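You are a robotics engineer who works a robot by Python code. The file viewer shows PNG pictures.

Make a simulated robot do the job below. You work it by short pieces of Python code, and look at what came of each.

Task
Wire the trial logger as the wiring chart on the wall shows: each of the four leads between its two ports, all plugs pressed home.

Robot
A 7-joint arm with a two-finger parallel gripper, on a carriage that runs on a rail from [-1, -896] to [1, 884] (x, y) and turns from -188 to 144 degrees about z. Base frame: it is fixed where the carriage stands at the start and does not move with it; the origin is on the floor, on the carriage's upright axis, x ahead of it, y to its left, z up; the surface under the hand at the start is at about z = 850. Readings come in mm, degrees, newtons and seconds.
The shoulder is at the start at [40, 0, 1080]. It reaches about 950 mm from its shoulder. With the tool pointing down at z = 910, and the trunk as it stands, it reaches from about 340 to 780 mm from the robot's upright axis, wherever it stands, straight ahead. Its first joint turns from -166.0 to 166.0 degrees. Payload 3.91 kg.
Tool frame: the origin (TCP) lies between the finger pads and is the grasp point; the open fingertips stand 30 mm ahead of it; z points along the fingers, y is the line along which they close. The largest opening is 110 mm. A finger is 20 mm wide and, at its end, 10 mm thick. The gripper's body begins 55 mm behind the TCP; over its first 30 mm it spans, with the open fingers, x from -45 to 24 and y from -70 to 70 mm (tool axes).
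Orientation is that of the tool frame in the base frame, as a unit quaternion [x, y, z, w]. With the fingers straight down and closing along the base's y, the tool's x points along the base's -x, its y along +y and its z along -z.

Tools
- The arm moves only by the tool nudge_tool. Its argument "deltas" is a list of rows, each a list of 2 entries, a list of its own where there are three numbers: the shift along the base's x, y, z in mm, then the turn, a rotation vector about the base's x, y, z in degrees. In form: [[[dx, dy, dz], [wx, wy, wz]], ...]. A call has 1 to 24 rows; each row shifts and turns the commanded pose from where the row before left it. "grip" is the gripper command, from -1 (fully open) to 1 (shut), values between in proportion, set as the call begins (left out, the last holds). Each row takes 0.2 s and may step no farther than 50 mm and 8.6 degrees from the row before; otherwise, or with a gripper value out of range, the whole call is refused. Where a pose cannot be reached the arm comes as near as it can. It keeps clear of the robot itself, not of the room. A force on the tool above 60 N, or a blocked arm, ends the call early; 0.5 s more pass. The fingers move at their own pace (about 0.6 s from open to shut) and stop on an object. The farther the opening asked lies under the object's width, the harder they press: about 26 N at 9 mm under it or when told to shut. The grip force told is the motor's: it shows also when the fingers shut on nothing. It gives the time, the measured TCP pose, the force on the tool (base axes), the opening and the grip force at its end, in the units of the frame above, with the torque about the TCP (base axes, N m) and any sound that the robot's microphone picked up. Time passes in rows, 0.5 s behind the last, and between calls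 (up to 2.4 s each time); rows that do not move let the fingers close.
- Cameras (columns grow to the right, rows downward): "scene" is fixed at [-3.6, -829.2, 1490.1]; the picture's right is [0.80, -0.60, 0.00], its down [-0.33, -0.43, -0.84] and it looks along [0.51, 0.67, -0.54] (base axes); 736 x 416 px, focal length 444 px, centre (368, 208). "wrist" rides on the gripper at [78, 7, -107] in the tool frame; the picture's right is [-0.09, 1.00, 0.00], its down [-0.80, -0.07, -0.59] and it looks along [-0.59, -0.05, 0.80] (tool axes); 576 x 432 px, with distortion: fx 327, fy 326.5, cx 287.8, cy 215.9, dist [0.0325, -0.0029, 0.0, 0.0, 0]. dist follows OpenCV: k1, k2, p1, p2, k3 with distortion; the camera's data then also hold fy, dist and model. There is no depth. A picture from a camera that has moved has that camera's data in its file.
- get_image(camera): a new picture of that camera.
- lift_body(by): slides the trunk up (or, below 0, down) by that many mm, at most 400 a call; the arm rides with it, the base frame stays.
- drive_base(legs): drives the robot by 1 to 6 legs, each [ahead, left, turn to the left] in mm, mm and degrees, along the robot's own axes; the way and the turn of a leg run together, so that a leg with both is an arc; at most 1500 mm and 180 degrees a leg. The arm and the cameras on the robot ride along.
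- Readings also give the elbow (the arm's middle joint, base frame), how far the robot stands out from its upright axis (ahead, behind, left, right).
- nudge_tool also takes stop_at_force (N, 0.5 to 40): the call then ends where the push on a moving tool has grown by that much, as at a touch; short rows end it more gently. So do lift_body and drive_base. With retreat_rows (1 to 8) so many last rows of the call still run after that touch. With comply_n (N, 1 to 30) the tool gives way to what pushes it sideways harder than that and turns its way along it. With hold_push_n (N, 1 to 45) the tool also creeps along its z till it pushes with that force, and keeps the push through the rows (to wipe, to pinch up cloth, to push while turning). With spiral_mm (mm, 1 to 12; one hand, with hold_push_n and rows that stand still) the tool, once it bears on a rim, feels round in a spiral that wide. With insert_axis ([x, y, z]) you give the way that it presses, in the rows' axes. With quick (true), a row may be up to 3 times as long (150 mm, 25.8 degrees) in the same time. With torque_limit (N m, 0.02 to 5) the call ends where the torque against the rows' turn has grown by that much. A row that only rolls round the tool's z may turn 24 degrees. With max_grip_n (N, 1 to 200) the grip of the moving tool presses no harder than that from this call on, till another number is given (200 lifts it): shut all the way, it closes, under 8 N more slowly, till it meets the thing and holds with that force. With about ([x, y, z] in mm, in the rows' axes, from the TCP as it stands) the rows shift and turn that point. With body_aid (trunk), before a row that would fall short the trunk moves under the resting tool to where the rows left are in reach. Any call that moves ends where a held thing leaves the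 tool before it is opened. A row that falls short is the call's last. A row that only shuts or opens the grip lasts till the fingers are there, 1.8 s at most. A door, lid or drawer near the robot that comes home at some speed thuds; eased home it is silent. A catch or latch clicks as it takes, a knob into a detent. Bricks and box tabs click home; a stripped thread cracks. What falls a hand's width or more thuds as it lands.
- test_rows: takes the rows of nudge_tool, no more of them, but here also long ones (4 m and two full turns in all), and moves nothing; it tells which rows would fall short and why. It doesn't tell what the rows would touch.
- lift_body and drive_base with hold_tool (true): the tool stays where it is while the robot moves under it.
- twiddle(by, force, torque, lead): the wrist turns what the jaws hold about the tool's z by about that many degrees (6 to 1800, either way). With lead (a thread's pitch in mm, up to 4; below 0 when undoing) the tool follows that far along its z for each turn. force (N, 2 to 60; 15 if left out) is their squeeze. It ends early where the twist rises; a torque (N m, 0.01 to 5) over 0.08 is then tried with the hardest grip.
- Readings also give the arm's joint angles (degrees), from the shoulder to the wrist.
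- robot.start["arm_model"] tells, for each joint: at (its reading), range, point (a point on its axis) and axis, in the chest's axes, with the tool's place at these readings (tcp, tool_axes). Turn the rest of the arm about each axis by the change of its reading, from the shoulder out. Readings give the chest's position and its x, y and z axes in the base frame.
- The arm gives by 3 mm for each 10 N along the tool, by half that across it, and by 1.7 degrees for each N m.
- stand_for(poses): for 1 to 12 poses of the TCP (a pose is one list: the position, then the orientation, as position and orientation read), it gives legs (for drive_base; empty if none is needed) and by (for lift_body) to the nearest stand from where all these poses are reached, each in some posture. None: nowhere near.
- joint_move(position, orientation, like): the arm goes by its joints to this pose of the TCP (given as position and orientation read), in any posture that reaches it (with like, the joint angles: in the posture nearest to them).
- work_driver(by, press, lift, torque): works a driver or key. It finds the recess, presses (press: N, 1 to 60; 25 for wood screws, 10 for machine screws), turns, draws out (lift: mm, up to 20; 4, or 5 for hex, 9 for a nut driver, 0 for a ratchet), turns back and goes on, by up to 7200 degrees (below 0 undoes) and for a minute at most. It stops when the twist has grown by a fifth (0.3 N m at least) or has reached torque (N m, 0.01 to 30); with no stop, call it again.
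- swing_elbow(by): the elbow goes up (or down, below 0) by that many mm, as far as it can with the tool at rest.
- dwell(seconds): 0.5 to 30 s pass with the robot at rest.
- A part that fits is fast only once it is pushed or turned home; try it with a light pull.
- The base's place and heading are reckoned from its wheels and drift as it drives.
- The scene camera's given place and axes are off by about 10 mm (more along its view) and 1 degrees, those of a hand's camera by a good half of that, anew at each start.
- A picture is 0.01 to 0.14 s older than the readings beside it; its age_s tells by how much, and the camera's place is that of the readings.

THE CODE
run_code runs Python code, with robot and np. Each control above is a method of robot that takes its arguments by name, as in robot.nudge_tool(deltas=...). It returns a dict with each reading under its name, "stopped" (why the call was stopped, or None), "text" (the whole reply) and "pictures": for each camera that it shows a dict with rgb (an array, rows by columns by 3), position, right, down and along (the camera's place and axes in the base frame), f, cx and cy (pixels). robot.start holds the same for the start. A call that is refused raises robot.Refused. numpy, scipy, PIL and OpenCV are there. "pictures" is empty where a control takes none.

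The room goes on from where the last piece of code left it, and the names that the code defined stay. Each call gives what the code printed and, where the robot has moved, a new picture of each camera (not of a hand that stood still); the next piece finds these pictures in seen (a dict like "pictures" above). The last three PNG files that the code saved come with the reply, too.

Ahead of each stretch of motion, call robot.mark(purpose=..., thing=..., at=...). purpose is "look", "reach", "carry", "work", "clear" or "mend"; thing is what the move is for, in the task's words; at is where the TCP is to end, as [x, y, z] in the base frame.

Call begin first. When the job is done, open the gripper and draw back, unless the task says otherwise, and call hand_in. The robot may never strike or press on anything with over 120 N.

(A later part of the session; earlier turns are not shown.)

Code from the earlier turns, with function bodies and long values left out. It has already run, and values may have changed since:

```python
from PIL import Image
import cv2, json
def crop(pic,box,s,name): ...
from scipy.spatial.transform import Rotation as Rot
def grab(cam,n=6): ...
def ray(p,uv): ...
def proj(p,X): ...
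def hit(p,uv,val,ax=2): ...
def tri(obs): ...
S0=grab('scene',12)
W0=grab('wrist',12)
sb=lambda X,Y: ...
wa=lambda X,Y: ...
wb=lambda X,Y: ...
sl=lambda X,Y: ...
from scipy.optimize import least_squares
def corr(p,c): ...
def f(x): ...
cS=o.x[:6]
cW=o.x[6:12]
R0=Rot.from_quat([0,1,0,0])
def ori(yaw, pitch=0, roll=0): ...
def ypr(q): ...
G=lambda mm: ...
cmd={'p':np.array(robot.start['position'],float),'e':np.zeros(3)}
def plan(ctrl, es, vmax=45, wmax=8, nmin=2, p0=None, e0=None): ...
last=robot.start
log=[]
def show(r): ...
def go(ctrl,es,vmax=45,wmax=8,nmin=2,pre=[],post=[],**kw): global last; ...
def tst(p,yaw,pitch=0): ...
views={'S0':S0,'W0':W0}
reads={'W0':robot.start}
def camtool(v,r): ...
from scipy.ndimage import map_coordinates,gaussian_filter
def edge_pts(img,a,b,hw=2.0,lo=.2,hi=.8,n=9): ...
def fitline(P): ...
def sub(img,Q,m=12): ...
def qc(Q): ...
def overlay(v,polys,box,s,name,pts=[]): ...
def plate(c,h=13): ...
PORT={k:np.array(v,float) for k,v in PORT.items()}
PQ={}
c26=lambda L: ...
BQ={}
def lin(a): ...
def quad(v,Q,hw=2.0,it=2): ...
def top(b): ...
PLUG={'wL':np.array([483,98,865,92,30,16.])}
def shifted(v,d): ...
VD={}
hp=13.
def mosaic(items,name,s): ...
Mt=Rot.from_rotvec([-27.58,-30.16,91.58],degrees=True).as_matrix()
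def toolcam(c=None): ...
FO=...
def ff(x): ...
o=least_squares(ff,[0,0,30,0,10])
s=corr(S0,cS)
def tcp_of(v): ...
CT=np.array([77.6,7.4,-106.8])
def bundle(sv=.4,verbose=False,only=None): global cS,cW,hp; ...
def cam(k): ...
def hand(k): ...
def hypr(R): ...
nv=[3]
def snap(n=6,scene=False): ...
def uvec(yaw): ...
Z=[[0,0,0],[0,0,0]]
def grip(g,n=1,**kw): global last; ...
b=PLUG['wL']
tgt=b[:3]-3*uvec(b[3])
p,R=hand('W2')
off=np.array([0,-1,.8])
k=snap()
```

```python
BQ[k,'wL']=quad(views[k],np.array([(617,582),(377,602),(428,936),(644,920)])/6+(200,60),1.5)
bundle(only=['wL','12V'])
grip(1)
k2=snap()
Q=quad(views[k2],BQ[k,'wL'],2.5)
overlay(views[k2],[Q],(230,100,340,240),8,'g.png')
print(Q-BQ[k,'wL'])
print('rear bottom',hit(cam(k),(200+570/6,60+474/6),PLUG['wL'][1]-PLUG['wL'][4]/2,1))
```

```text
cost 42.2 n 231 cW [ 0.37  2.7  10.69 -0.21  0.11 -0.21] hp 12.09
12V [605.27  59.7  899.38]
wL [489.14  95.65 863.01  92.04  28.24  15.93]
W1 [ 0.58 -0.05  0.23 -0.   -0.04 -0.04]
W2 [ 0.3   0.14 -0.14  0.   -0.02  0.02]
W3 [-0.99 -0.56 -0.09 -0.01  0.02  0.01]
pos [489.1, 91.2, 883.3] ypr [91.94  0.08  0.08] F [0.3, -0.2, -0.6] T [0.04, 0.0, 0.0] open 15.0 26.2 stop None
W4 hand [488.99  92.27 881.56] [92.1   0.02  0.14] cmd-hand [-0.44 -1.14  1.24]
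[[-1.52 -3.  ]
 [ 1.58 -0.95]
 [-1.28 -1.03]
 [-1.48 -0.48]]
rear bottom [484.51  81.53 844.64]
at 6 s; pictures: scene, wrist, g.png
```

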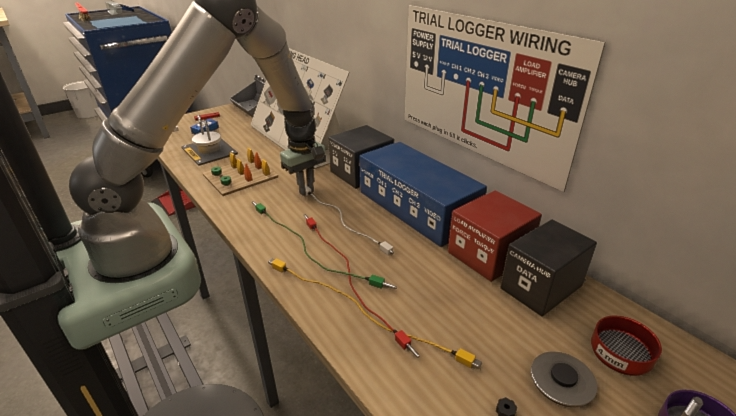

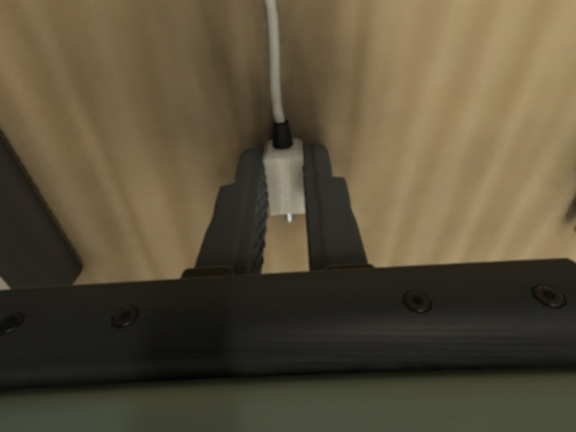

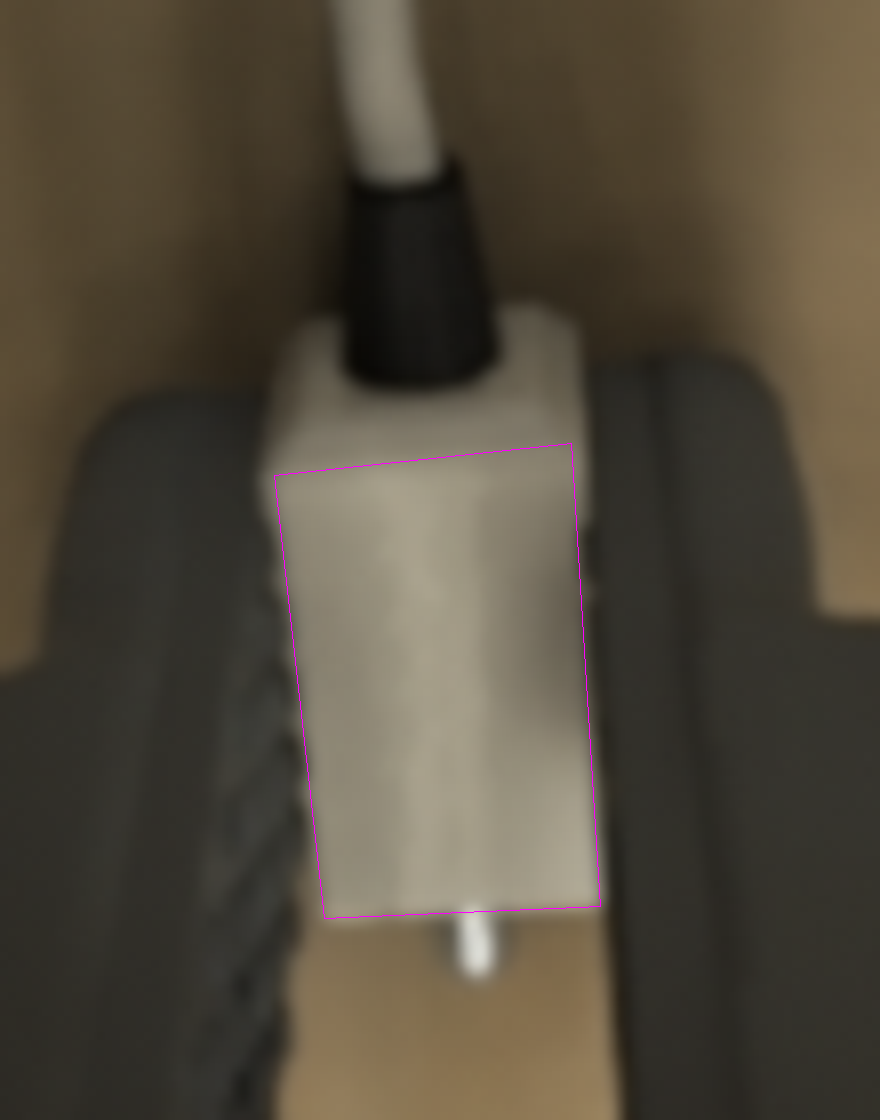

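```python
ob=[(cam('W0'),wb(738,168)),(cam('W1'),np.array((1207,196))/4+(0,50)),(cam('W2'),np.array((250+163/9,55+130/9))),(cam('W3'),np.array((200+478/6,60+379/6)))]
print('cone end',tri(ob))
ob=[(cam('W0'),wb(958,134)),(cam('W1'),np.array((1372,327))/4+(0,50)),(cam('W2'),np.array((250+262/9,55+950/9))),(cam('W3'),np.array((200+545/6,60+975/6)))]
print('tip',tri(ob))
# table height by texture match
def tabz(a,b,xs,ys):
    X,Y=np.meshgrid(xs,ys);res=[]
    for z in np.arange(844,856,.5):
        P=np.stack([X,Y,np.full(X.shape,z)],-1);I=[]
        for k in(a,b):
            uv=proj(cam(k),P);g=map_coordinates(views[k]['rgb'].mean(2),[uv[...,1]-.5,uv[...,0]-.5],order=1)
            g=np.log(g);I.append(gaussian_filter(g,1.5)-gaussian_filter(g,6))
        res.append((np.corrcoef(I[0][8:-8,8:-8].ravel(),I[1][8:-8,8:-8].ravel())[0,1],z))
    return max(res)
print(tabz('W1','W2',np.arange(390,465.),np.arange(40,110.)),tabz('W1','W2',np.arange(510,580.),np.arange(30,85.)),tabz('W0','W2',np.arange(510,580.),np.arange(30,85.)))
crop(S0,(372,232,402,262),30,'wr.png')
```

```text
cone end (array([490.34,  70.58, 854.59]), [array([-0.6, -0.1]), array([-0.3, -0.2]), array([-0.1,  1.5]), array([0.1, 0.8])])
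tip (array([488.32, 121.24, 853.27]), [array([-0.4, -0.2]), array([-0. ,  0.2]), array([-0.1,  0.8]), array([ 0. , -0.3])])
code15:13: RuntimeWarning: divide by zero encountered in log
  g=np.log(g);I.append(gaussian_filter(g,1.5)-gaussian_filter(g,6))
code15:13: RuntimeWarning: invalid value encountered in subtract
  g=np.log(g);I.append(gaussian_filter(g,1.5)-gaussian_filter(g,6))
(np.float64(nan), np.float64(844.0)) (np.float64(nan), np.float64(844.0)) (np.float64(nan), np.float64(844.0))
at 6 s; pictures: wr.png
```

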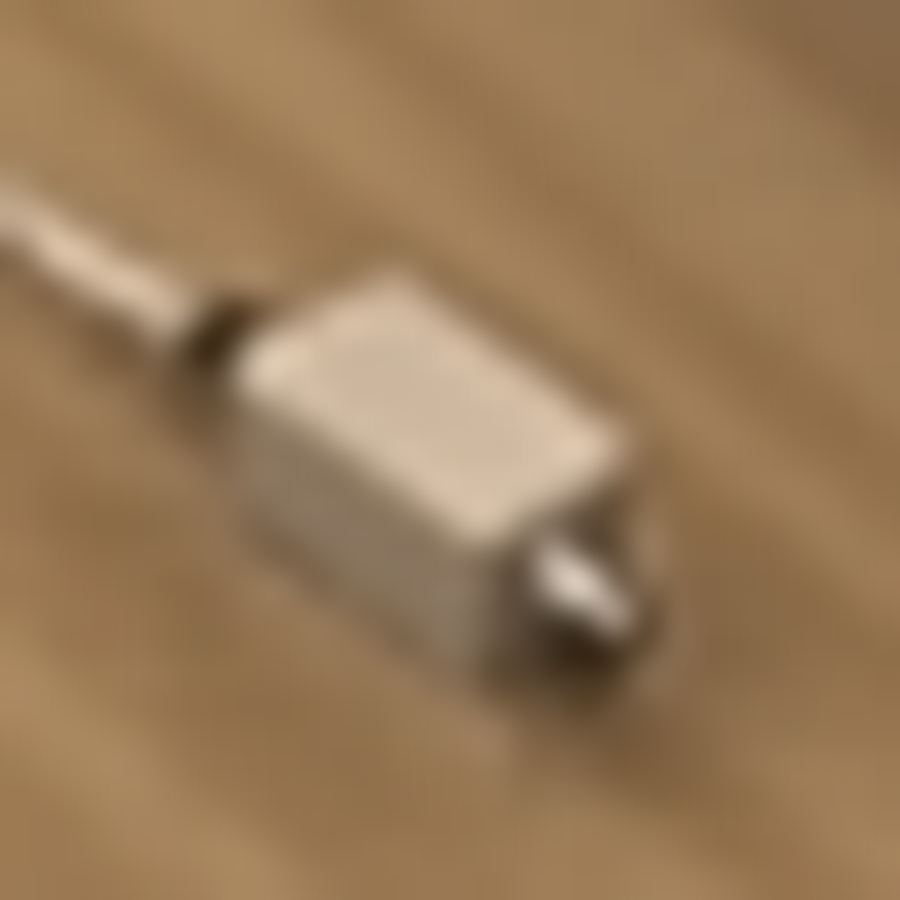

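```python
def ortho(k,xs,ys,z):
    X,Y=np.meshgrid(xs,ys);P=np.stack([X,Y,np.full(X.shape,float(z))],-1);uv=proj(cam(k),P)
    return np.stack([map_coordinates(views[k]['rgb'][...,c].astype(float),[uv[...,1]-.5,uv[...,0]-.5],order=1) for c in range(3)],-1)
def tabz(a,b,xs,ys):
    res=[]
    for z in np.arange(842,857,.5):
        O=[ortho(k,xs,ys,z) for k in(a,b)]
        m=np.ones(O[0].shape[:2],bool)
        for o_ in O:m&=(o_[...,0]>95)&(o_[...,0]>1.35*o_[...,2])&(o_[...,0]>o_[...,1])
        m=cv2.erode(m.astype(np.uint8),np.ones((13,13)),borderValue=0)>0
        I=[(lambda g:gaussian_filter(g,1.2)-gaussian_filter(g,3))(np.log(o_.mean(2)+1))[m] for o_ in O]
        res.append((round(np.corrcoef(*I)[0,1],3),z,m.sum()))
    return max(res)
for a,b in(('W1','W2'),('W1','W3'),('W2','W3'),('W0','W3')):
    print(a,b,tabz(a,b,np.arange(370,470.),np.arange(30,130.)),tabz(a,b,np.arange(505,595.),np.arange(30,130.)))
Image.fromarray(np.hstack([ortho(k,np.arange(380,620,.5),np.arange(200,-20,-.5),849) for k in('W1','W2','W3')]).astype(np.uint8)).save('o.png')
```

```text
W1 W2 (np.float64(0.852), np.float64(848.5), np.int64(4434)) (np.float64(0.813), np.float64(852.0), np.int64(5052))
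W1 W3 (np.float64(0.813), np.float64(847.0), np.int64(3916)) (np.float64(0.914), np.float64(847.0), np.int64(3620))
W2 W3 (np.float64(0.752), np.float64(846.5), np.int64(4667)) (np.float64(0.819), np.float64(848.0), np.int64(3655))
W0 W3 (np.float64(-0.224), np.float64(852.0), np.int64(14)) (np.float64(0.909), np.float64(847.0), np.int64(4152))
at 6 s; pictures: o.png
```

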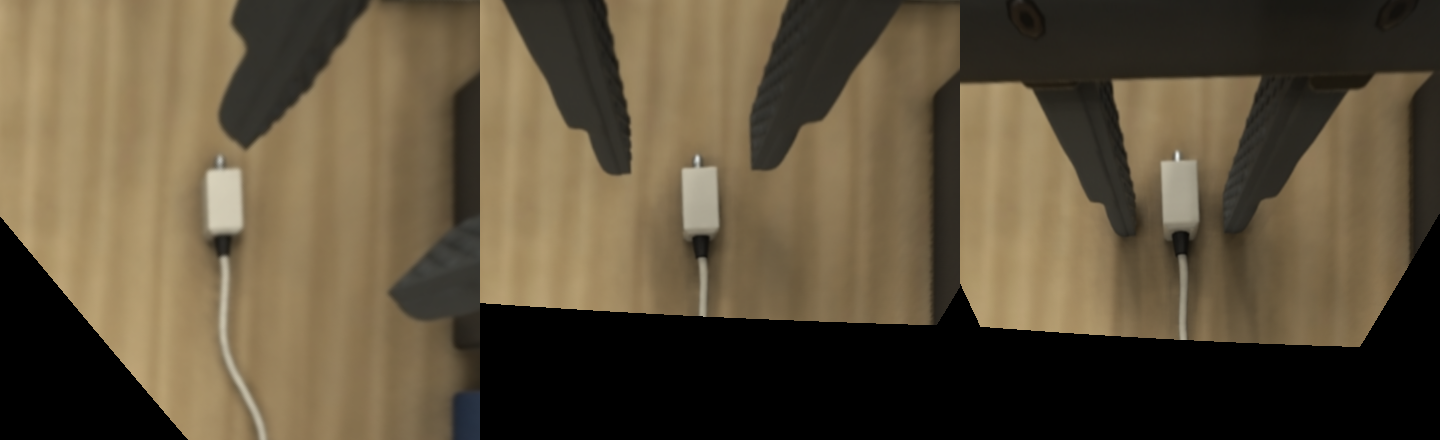

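```python
TAB=847.5
robot.mark(purpose='carry',thing='white lead, left plug to 12 V',at=[568,60,926])
off=np.array([-.7,-1,.8])
tgt=np.array([568,59.7,925.8])
go([(489,91,940),(510,60,935),tgt+off],[92,30,-0.2],post=[Z])
k=snap(8,True)
crop(views[k],(200,100,380,280),6,'g.png')
```

```text
15 rows; cmd [567.3  58.7 926.6] [-0.2  0.   0. ]
pos [567.7, 59.7, 926.2] ypr [-0.11  0.11 -0.  ] F [-0.7, -0.3, 1.0] T [-0.01, 0.01, -0.02] open 14.9 26.3 stop None
W5 hand [566.86  60.1  927.73] [ 0.04  0.13 -0.03] cmd-hand [ 0.44 -1.4  -1.13]
at 9 s; pictures: scene, wrist, g.png
```

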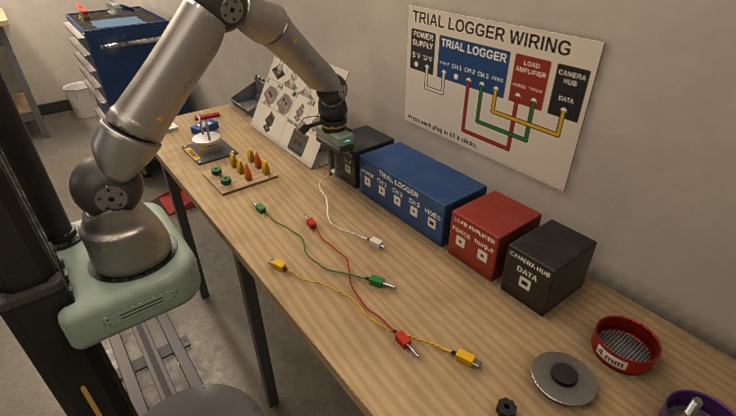

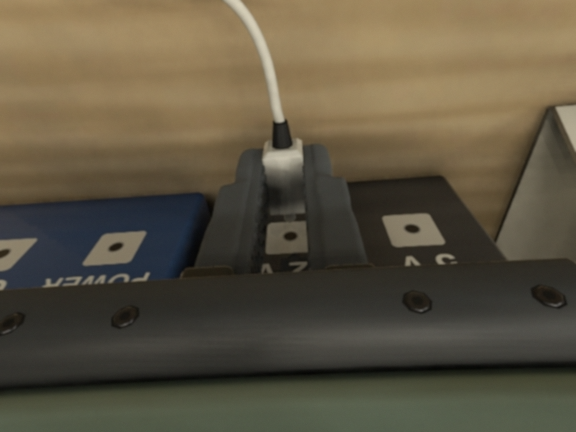

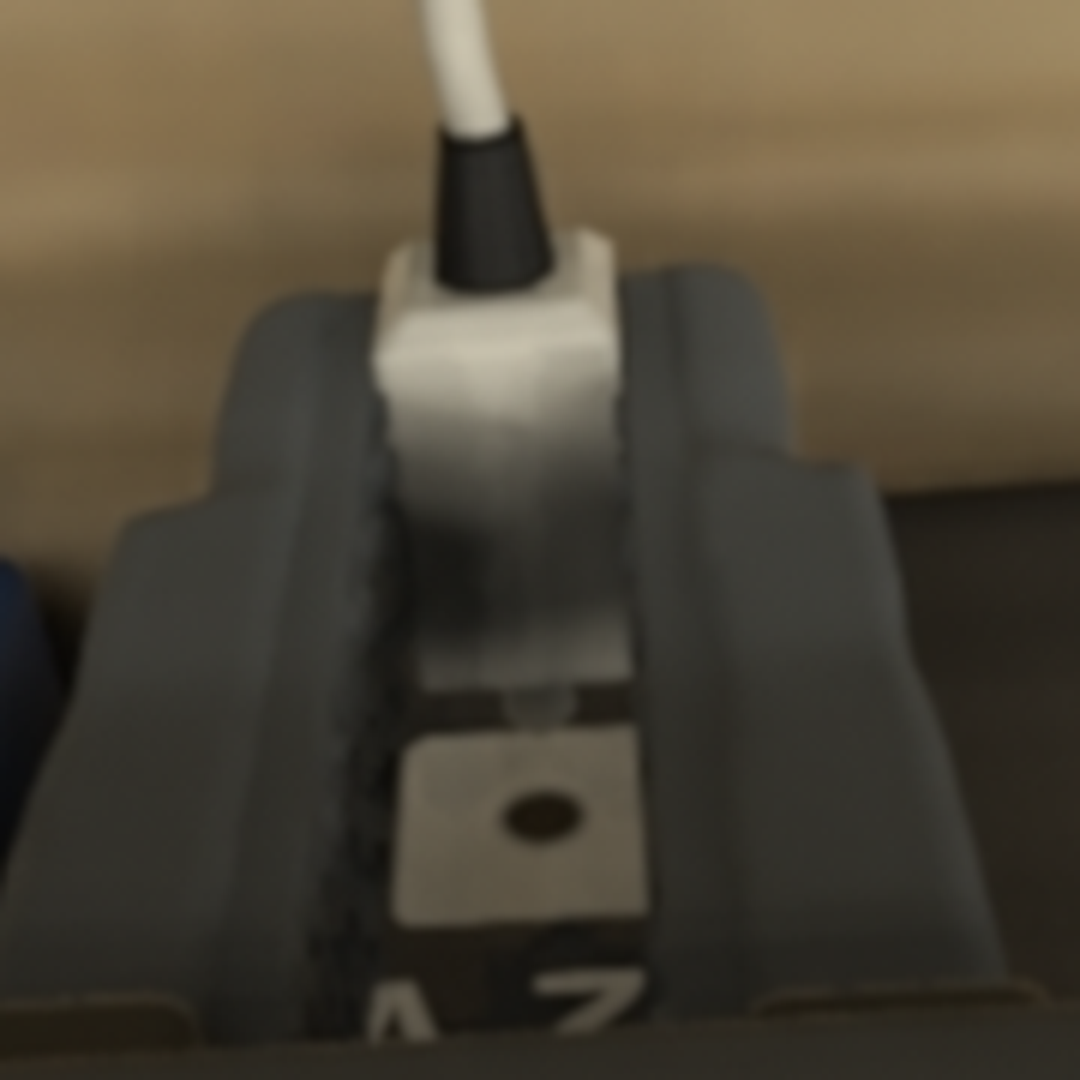

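```python
def hole(v,uv,r=9):
    x0,y0=np.round(np.array(uv)-r).astype(int);g=lin(v['rgb'][y0:y0+2*r,x0:x0+2*r].astype(float)).mean(2)
    hi=np.percentile(g,75);lo=g.min();w=np.clip((hi*.8-g)/(hi*.8-lo),0,1)
    n,lab=cv2.connectedComponents((w>0).astype(np.uint8));w=w*(lab==lab[r,r])
    Y,X=np.mgrid[:2*r,:2*r];return np.array([(w*X).sum()/w.sum()+x0+.5,(w*Y).sum()/w.sum()+y0+.5])
def addports(k,names,hw=2.5):
    for n in names:PQ[k,n]=quad(views[k],proj(cam(k),plate(PORT[n],hp)),hw)
addports(k,['POWER','5V'],3)
bundle(sv=.6,only=['wL','12V','POWER'])
def intool(k,X):
    p,R=hand(k);return R.inv().apply(np.array(X)-p)
h=hole(views[k],proj(cam(k),PORT['12V']));print('hole',h,proj(cam(k),PORT['12V']))
H=hit(cam(k),h,PORT['12V'][0],0);print(H,'in tool',intool(k,H),intool(k,PORT['12V']))
b=PLUG['wL'];print('plug centre in tool at grasp',intool('W3',b[:3]-[0,0,8]))
t=toolcam();print('tip',hit(t,(200+539/6,100+703/6),26.4),'cone',hit(t,(200+477/6,100+128/6),26.4),'front edge',hit(t,(200+527/6,100+685/6),18.4))
overlay(views[k],[PQ[k,'POWER'],PQ[k,'5V'],proj(cam(k),plate(PORT['12V'],hp))],(70,190,460,280),4,'g.png',[h])
```

```text
cost 40.8 n 257 cW [ 0.47  2.76 10.72 -0.18  0.08 -0.25] hp 12.05
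12V [604.55  59.4  900.51]
POWER [604.44 -30.74 900.51]
wL [489.17  95.9  862.31  92.04  28.38  16.02]
W2 [ 0.3   0.08  0.14 -0.   -0.02  0.03]
W3 [-1.03 -0.84 -0.02 -0.01  0.01  0.01]
W5 [ 0.11  0.03 -0.6  -0.    0.    0.01]
hole [290.5  236.34] [290.64 236.43]
[604.55  59.33 900.42] in tool [-37.64  -0.82  26.61] [-37.64  -0.75  26.53]
plug centre in tool at grasp [-4.6  -0.06 27.03]
tip [-25.37  -0.16  26.4 ] cone [22.2  -0.37 26.4 ] front edge [-17.63  -0.46  18.4 ]
at 9 s; pictures: g.png
```

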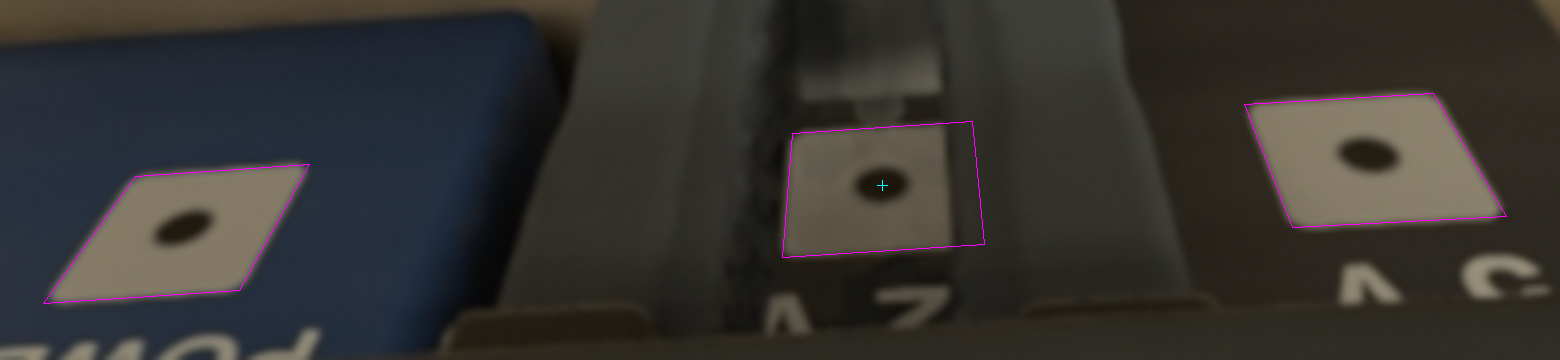

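```python
def rows_(L,**kw):
    global last
    rows=[[list(map(float,d)),[0,0,0]] for d in L]
    last=robot.nudge_tool(deltas=rows,**kw);log.append(last);cmd['p']=cmd['p']+np.sum(L,0);show(last)
    ex=[l for l in last['text'].split('\n') if not any(l.startswith(s) for s in('clock','position','orientation','wrist_force','ft_torque','opening','gripper_force','joint','elbow','trunk','robot x','stands','chest'))]
    if ex:print(ex)
    return last
robot.mark(purpose='work',thing='white lead, left plug into 12 V',at=[587,59,927])
rows_([[4,-.6,0],[4,0,0]]+[[2,0,0]]*7,stop_at_force=12)
k=snap()
crop(views[k],(200,100,380,280),6,'g.png')
```

```text
pos [585.0, 59.1, 926.9] ypr [-0.34  0.8  -0.  ] F [-0.1, 0.6, -0.2] T [0.03, 0.01, 0.02] open 14.9 26.3 stop stopped in row 9: the force on the tool changed by as much as was asked; the commanded pose now lies on the row's line, as far along as the tool got
["stopped in row 9: the force on the tool changed by as much as was asked; the commanded pose now lies on the row's line, as far along as the tool got"]
W6 hand [584.84  58.86 926.24] [-0.25  0.65 -0.16] cmd-hand [ 4.46 -0.76  0.36]
at 12 s; pictures: scene, wrist, g.png
```

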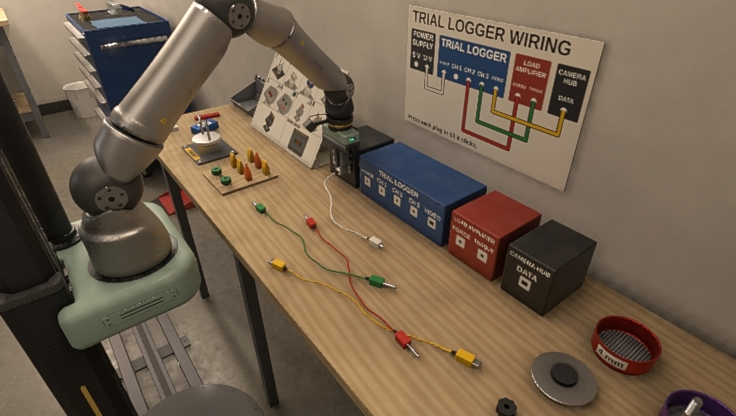

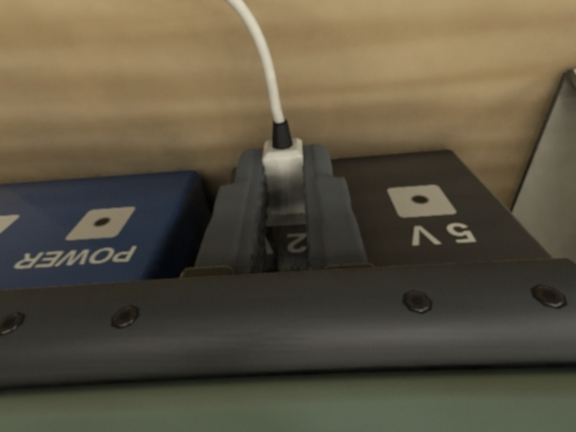

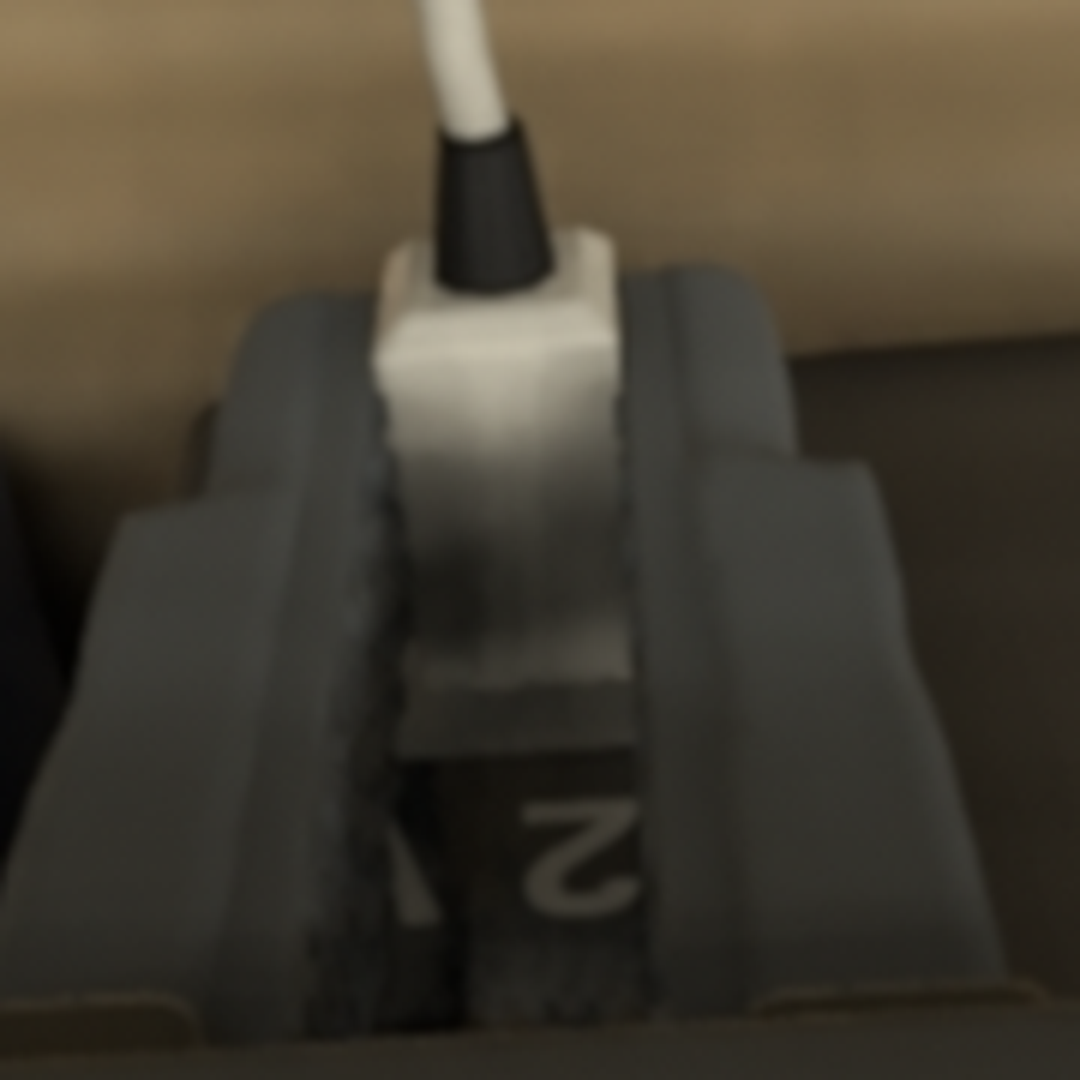

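```python
cmd['p']=np.array([585.,58.1,926.6])
rows_([[0,0,0]]*5,hold_push_n=22,insert_axis=[1,0,0])
k=snap()
crop(views[k],(200,100,380,280),6,'g.png')
```

```text
pos [588.3, 58.5, 927.2] ypr [-0.34  1.15 -0.12] F [-21.7, -0.7, 3.6] T [0.05, 0.36, -0.02] open 14.9 26.0 stop None
['mean force: [-14.99, -0.79, 1.92]', 'heard: snap']
W7 hand [587.94  58.69 926.64] [-0.27  1.18 -0.14] cmd-hand [-2.94 -0.59 -0.04]
at 13 s; pictures: scene, wrist, g.png
```

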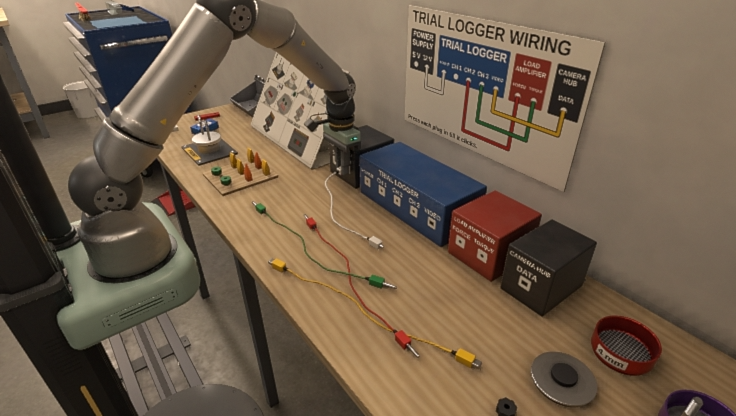

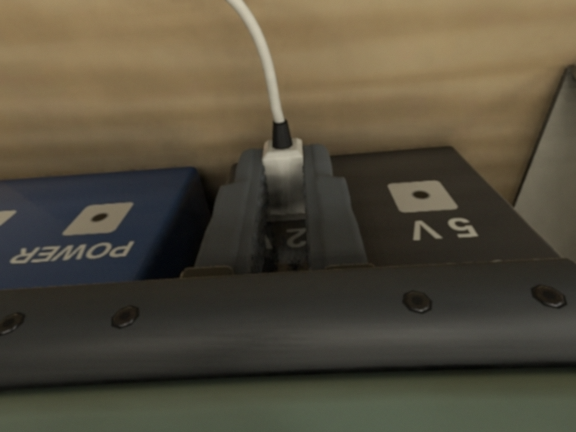

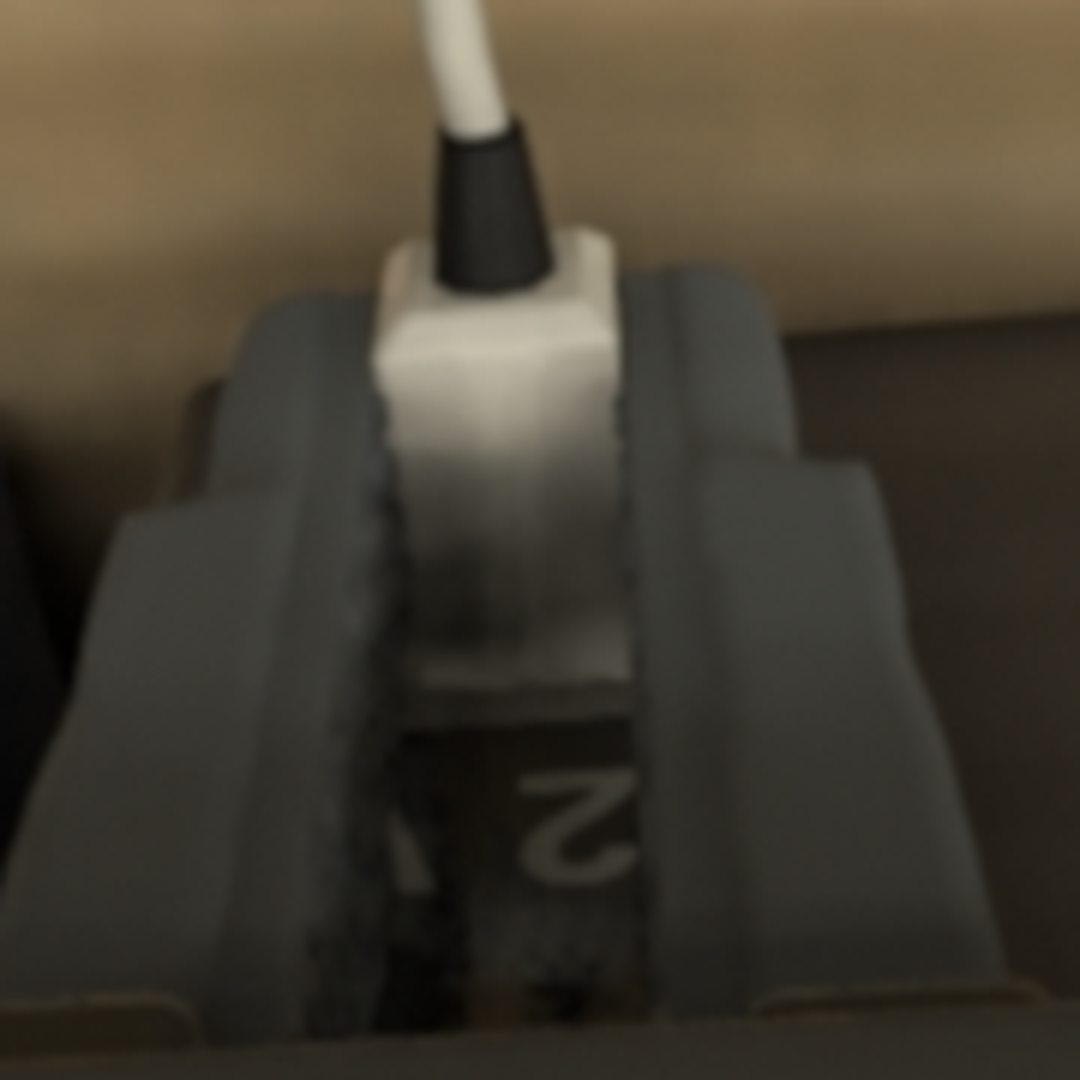

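```python
rows_([[-1.8,0,0],[-1.8,0,0],[0,0,0],[0,0,0]])
```

```text
pos [588.1, 58.5, 927.0] ypr [-0.12  0.8  -0.23] F [-12.1, 0.1, 2.3] T [0.0, 0.2, 0.02] open 14.9 26.4 stop None
['mean force: [-13.93, 0.37, 2.14]']
at 14 s; pictures: scene, wrist
```

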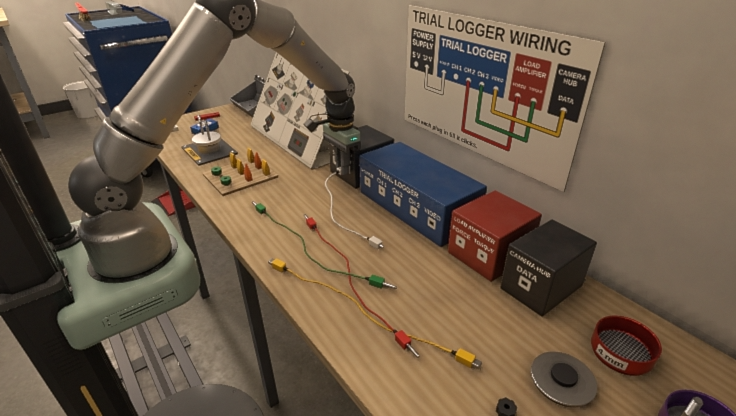

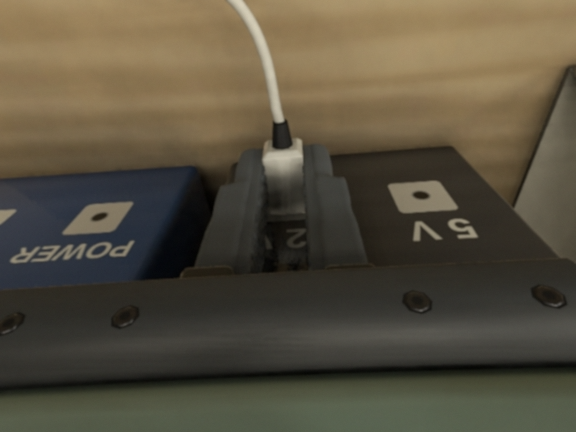

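```python
rows_([[-3,0,0],[-2.5,0,0],[0,0,0],[0,0,0]])
k=snap()
crop(views[k],(200,100,380,280),6,'g.png')
```

```text
pos [587.8, 58.5, 926.8] ypr [-0.34 -0.   -0.23] F [-0.3, 1.4, -0.2] T [0.02, -0.01, -0.01] open 14.9 25.9 stop None
['mean force: [-0.5, -0.04, -0.48]']
W8 hand [587.76  58.46 926.73] [-0.26  0.   -0.21] cmd-hand [-11.86  -0.36  -0.13]
at 15 s; pictures: scene, wrist, g.png
```

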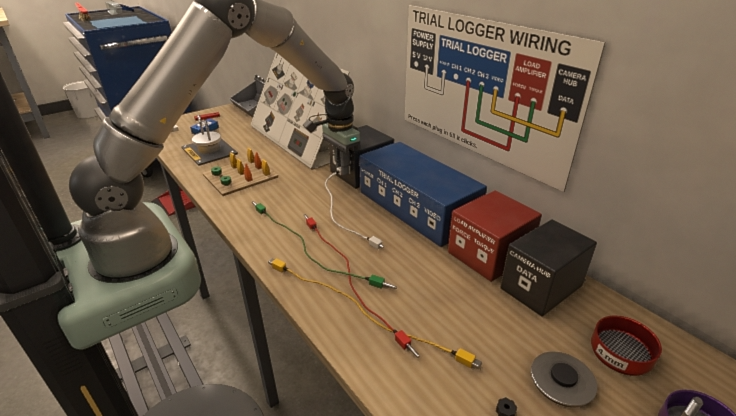

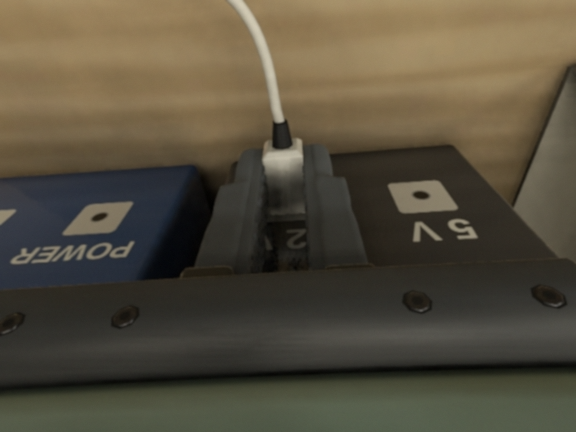

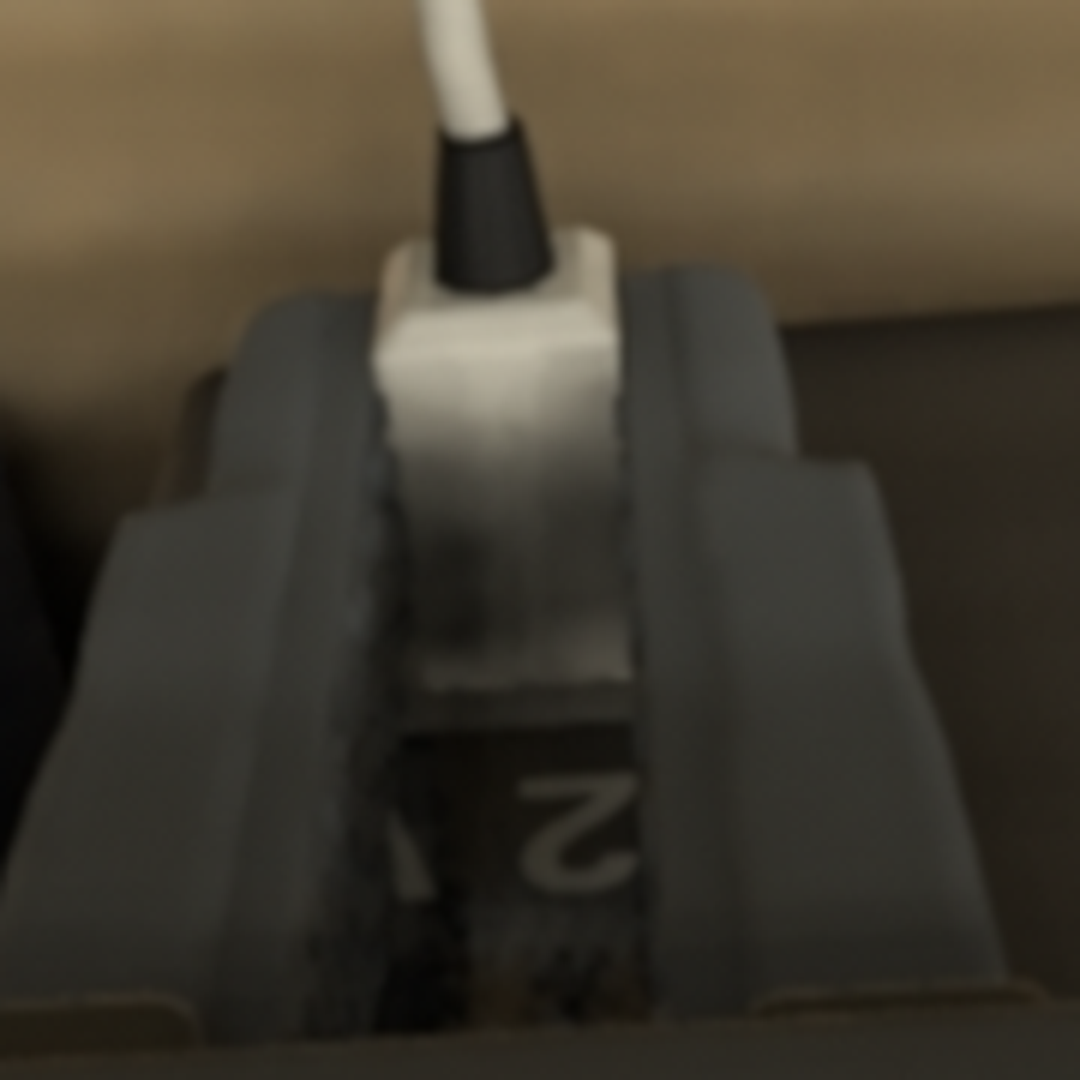

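```python
cmd['p']=np.array([587.5,58.1,926.6])
rows_([[-1.5,0,0],[0,0,0],[0,0,0]])
k=snap();addports(k,['POWER','5V'],3)
s=corr(S0,cS);S=grab('scene',8);crop(S,(320,160,420,270),10,'s.png')
```

```text
pos [588.2, 59.3, 925.8] ypr [-0.34 -0.34 -0.23] F [5.2, -0.6, -3.4] T [-0.01, -0.09, 0.0] open 14.9 25.8 stop None
['mean force: [5.56, -0.38, -3.43]']
W9 hand [587.52  58.95 925.34] [-0.21 -0.3  -0.25] cmd-hand [-1.52 -0.85  1.26]
at 15 s; pictures: scene, wrist, s.png
```

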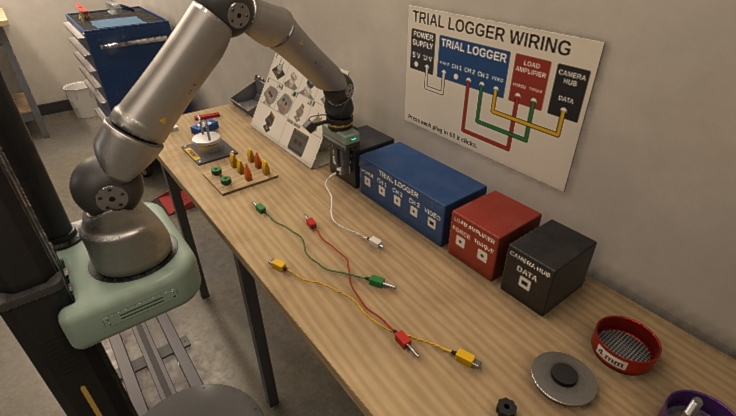

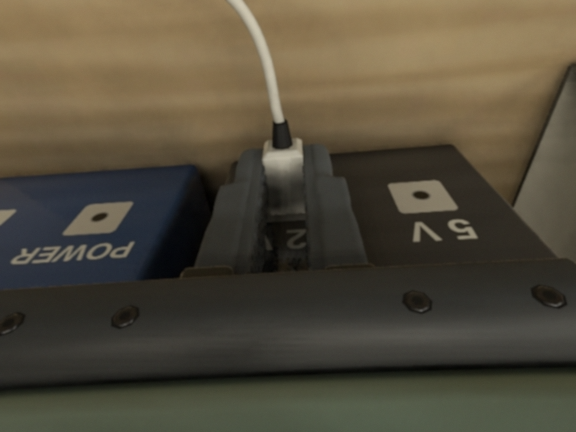

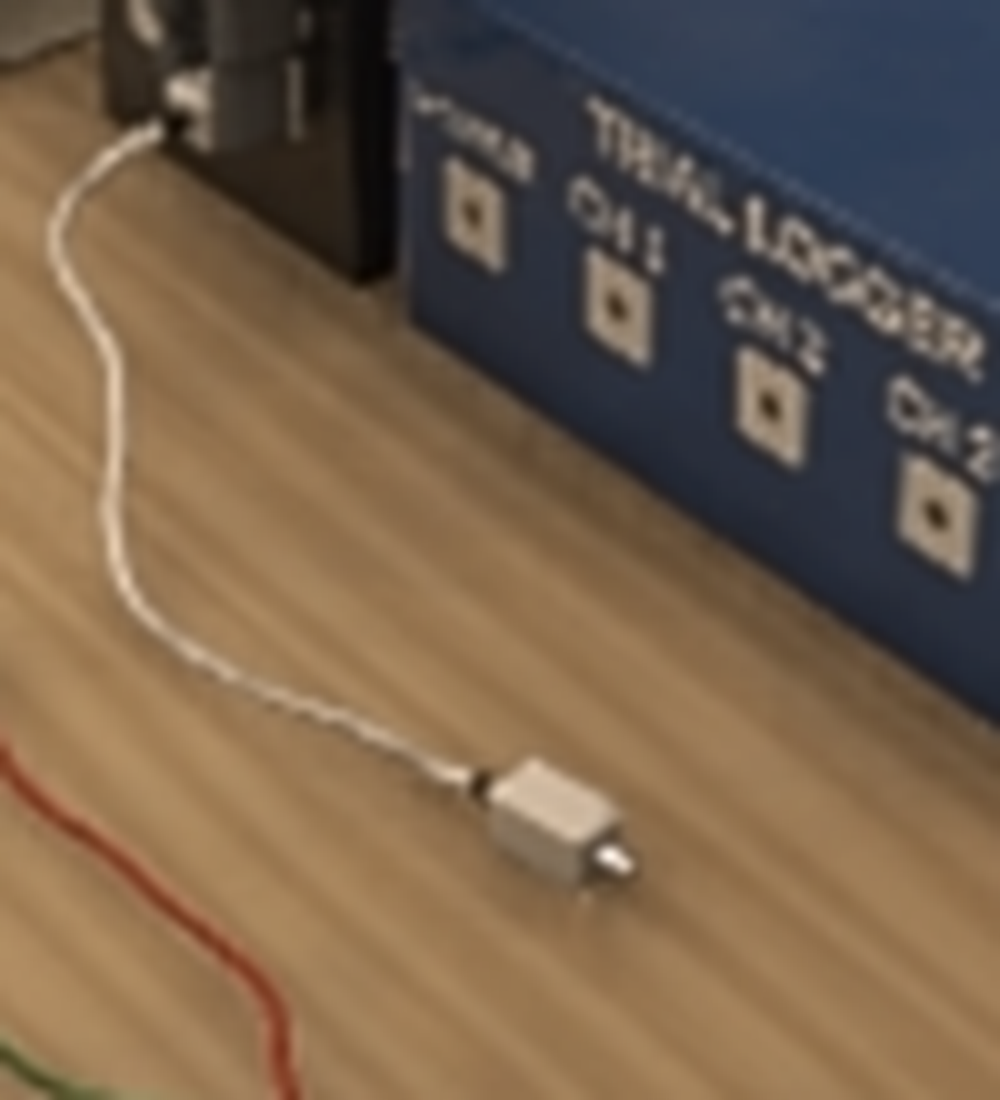

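```python
def fit_top(c,Q,z,L=None,W=None,b0=None):
    P=np.array([hit(c,q,z) for q in Q]);m=P.mean(0);d=(P[2]+P[3]-P[0]-P[1])/2;e=(P[0]+P[3]-P[1]-P[2])/2
    yaw=np.degrees(np.arctan2(d[1],d[0]));yaw2=np.degrees(np.arctan2(-e[0],e[1]))
    return np.r_[m,yaw,np.linalg.norm(d),np.linalg.norm(e)],yaw2
bundle(sv=.6,only=['wL','12V','POWER'])
s=corr(S0,cS)
b,y2=fit_top(s,np.array([(535,757),(488,800),(580,852),(627,812)])/10+(320,160),862.5);print(b,y2)
PLUGwR=b
def release(up=28):
    robot.mark(purpose='clear',thing='plug, seated',at=(cmd['p']+[-4,0,up]).round().tolist())
    rows_([[1.3,0,0],[0,0,0]],grip=G(40))
release()
robot.mark(purpose='reach',thing='white lead, right plug',at=[round(b[0]),round(b[1]),881])
p=cmd['p'].copy()
go([p+[-3,0,70],(520,-20,1000),(b[0],b[1]+3,975),(b[0],b[1]+3,925)],[0,-45,b[3],b[3]])
k=snap(8)
overlay(views[k],[proj(cam(k),top(b))],(180,40,380,220),6,'g.png')
```

```text
cost 42.8 n 283 cW [ 0.58  2.71 10.65 -0.2   0.04 -0.24] hp 12.04
12V [604.67  59.19 900.46]
POWER [604.53 -30.96 900.46]
wL [489.21  95.6  862.66  92.01  28.32  15.99]
W3 [-0.96 -0.92 -0.03 -0.01  0.01  0.01]
W5 [ 0.26 -0.13 -0.7  -0.    0.    0.  ]
W9 [-0.24  0.48  0.26 -0.   -0.    0.01]
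[ 494.69 -204.56  862.5   -81.86   29.02   18.93] -73.09889692868207
pos [586.1, 58.0, 925.8] ypr [-0.23  0.11  0.11] F [-0.2, 0.3, -0.2] T [0.01, 0.0, 0.01] open 39.9 0.0 stop None
13 rows; cmd [ 494.69 -201.56  925.  ] [-81.86   0.     0.  ]
pos [492.8, -202.4, 925.1] ypr [-81.97   0.41  -0.05] F [-0.3, -0.2, 0.5] T [-0.03, 0.02, 0.0] open 39.9 0.1 stop None
W10 hand [ 493.06 -203.32  924.9 ] [-81.72   0.44   0.07] cmd-hand [1.63 1.76 0.1 ]
at 19 s; pictures: scene, wrist, g.png
```

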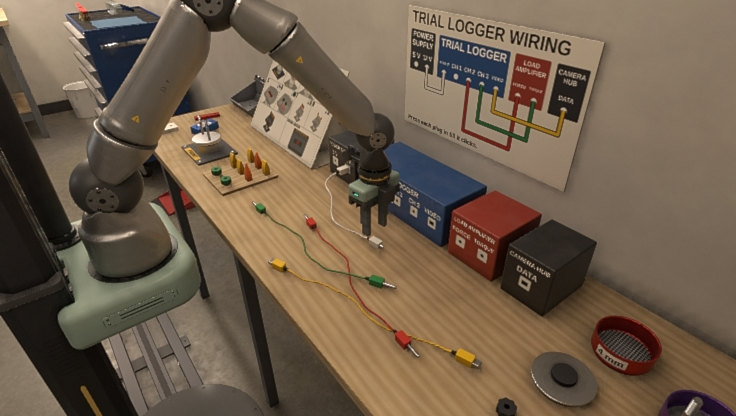

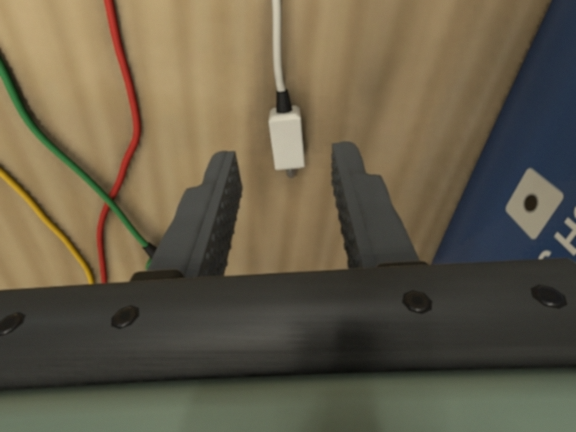

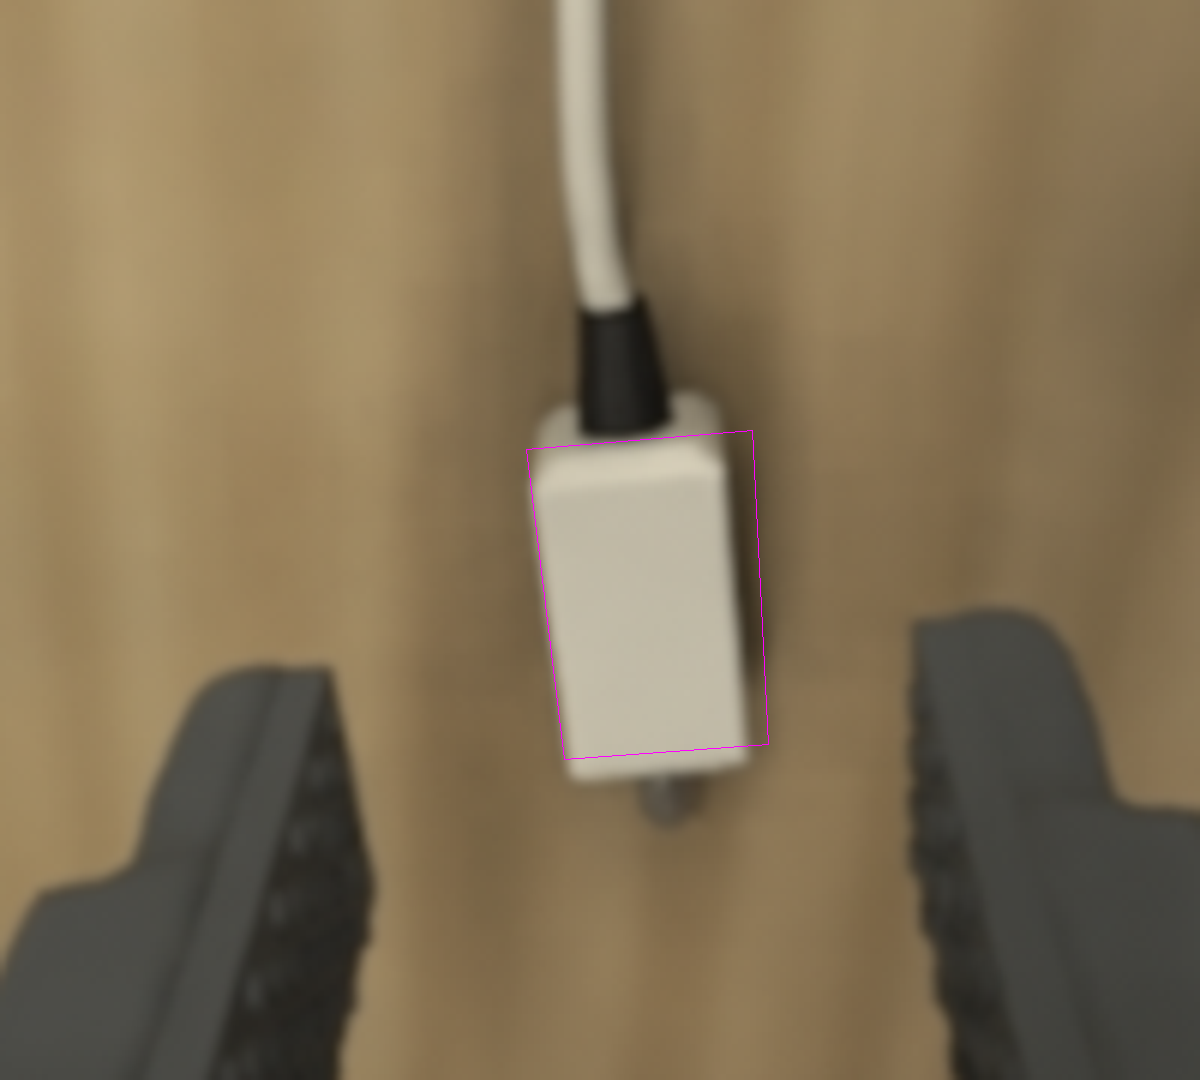

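```python
addports(k,['CH3'],3);bundle(sv=.6,only=['CH3','POWER'])
def plug_meas(k,Q,z,hw=1.5):
    Q=quad(views[k],Q,hw);P=np.array([hit(cam(k),q,z) for q in Q])
    d=(P[2]+P[3]-P[0]-P[1])/2;yaw=np.degrees(np.arctan2(d[1],d[0]));fr=(P[2]+P[3])/2
    e=P[3]-P[2];print('front',fr,'yaw',round(yaw,1),'yaw by front edge',round(np.degrees(np.arctan2(-e[0],e[1])),1),'L',round(np.linalg.norm(d),1),'W',np.linalg.norm(P[0]-P[1]).round(1),np.linalg.norm(e).round(1))
    return fr,yaw,Q
fr,yaw,Q=plug_meas(k,np.array([(722,470),(535,490),(570,782),(750,765)])/6+(180,40),862.7)
tgt=fr-17.5*uvec(yaw);tgt[2]=881
p,R=hand(k);off=cmd['p']-p;print(tgt,off)
off=off*.7
go([tgt+off+[0,0,20],tgt+off],[[yaw,-.2,0]],vmax=20)
k=snap()
fr,yaw,Q=plug_meas(k,proj(cam(k),top(np.r_[fr-14*uvec(yaw),yaw,28,16])),862.7,3)
print('front in tool',intool(k,fr))
overlay(views[k],[Q],(200,100,380,280),6,'g.png')
```

```text
cost 44.3 n 299 cW [ 0.64  2.62 10.52 -0.24  0.02 -0.29] hp 12.05
POWER [604.69 -31.12 900.62]
CH3 [ 604.3  -211.27  900.63]
W3 [-0.95 -0.95 -0.03 -0.01  0.01  0.01]
W5 [ 0.36 -0.24 -0.63  0.    0.   -0.  ]
W9 [-0.13  0.38  0.34  0.   -0.    0.01]
front [ 496.11 -220.16  862.7 ] yaw -80.6 yaw by front edge -81.1 L 27.4 W 16.0 16.1
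[ 493.24 -202.89  881.  ] [1.74 1.26 0.51]
4 rows; cmd [ 494.46 -202.02  881.36] [-80.56  -0.2    0.  ]
pos [495.2, -201.6, 881.0] ypr [-80.51  -0.07  -0.09] F [-0.1, 0.1, -0.5] T [0.0, 0.0, 0.0] open 39.9 0.0 stop None
W11 hand [ 494.59 -200.78  881.74] [-80.37  -0.16  -0.13] cmd-hand [-0.13 -1.23 -0.38]
front [ 496.42 -220.75  862.7 ] yaw -80.6 yaw by front edge -81.6 L 27.6 W 16.2 16.3
front in tool [-19.94  -1.49  19.1 ]
at 20 s; pictures: scene, wrist, g.png
```

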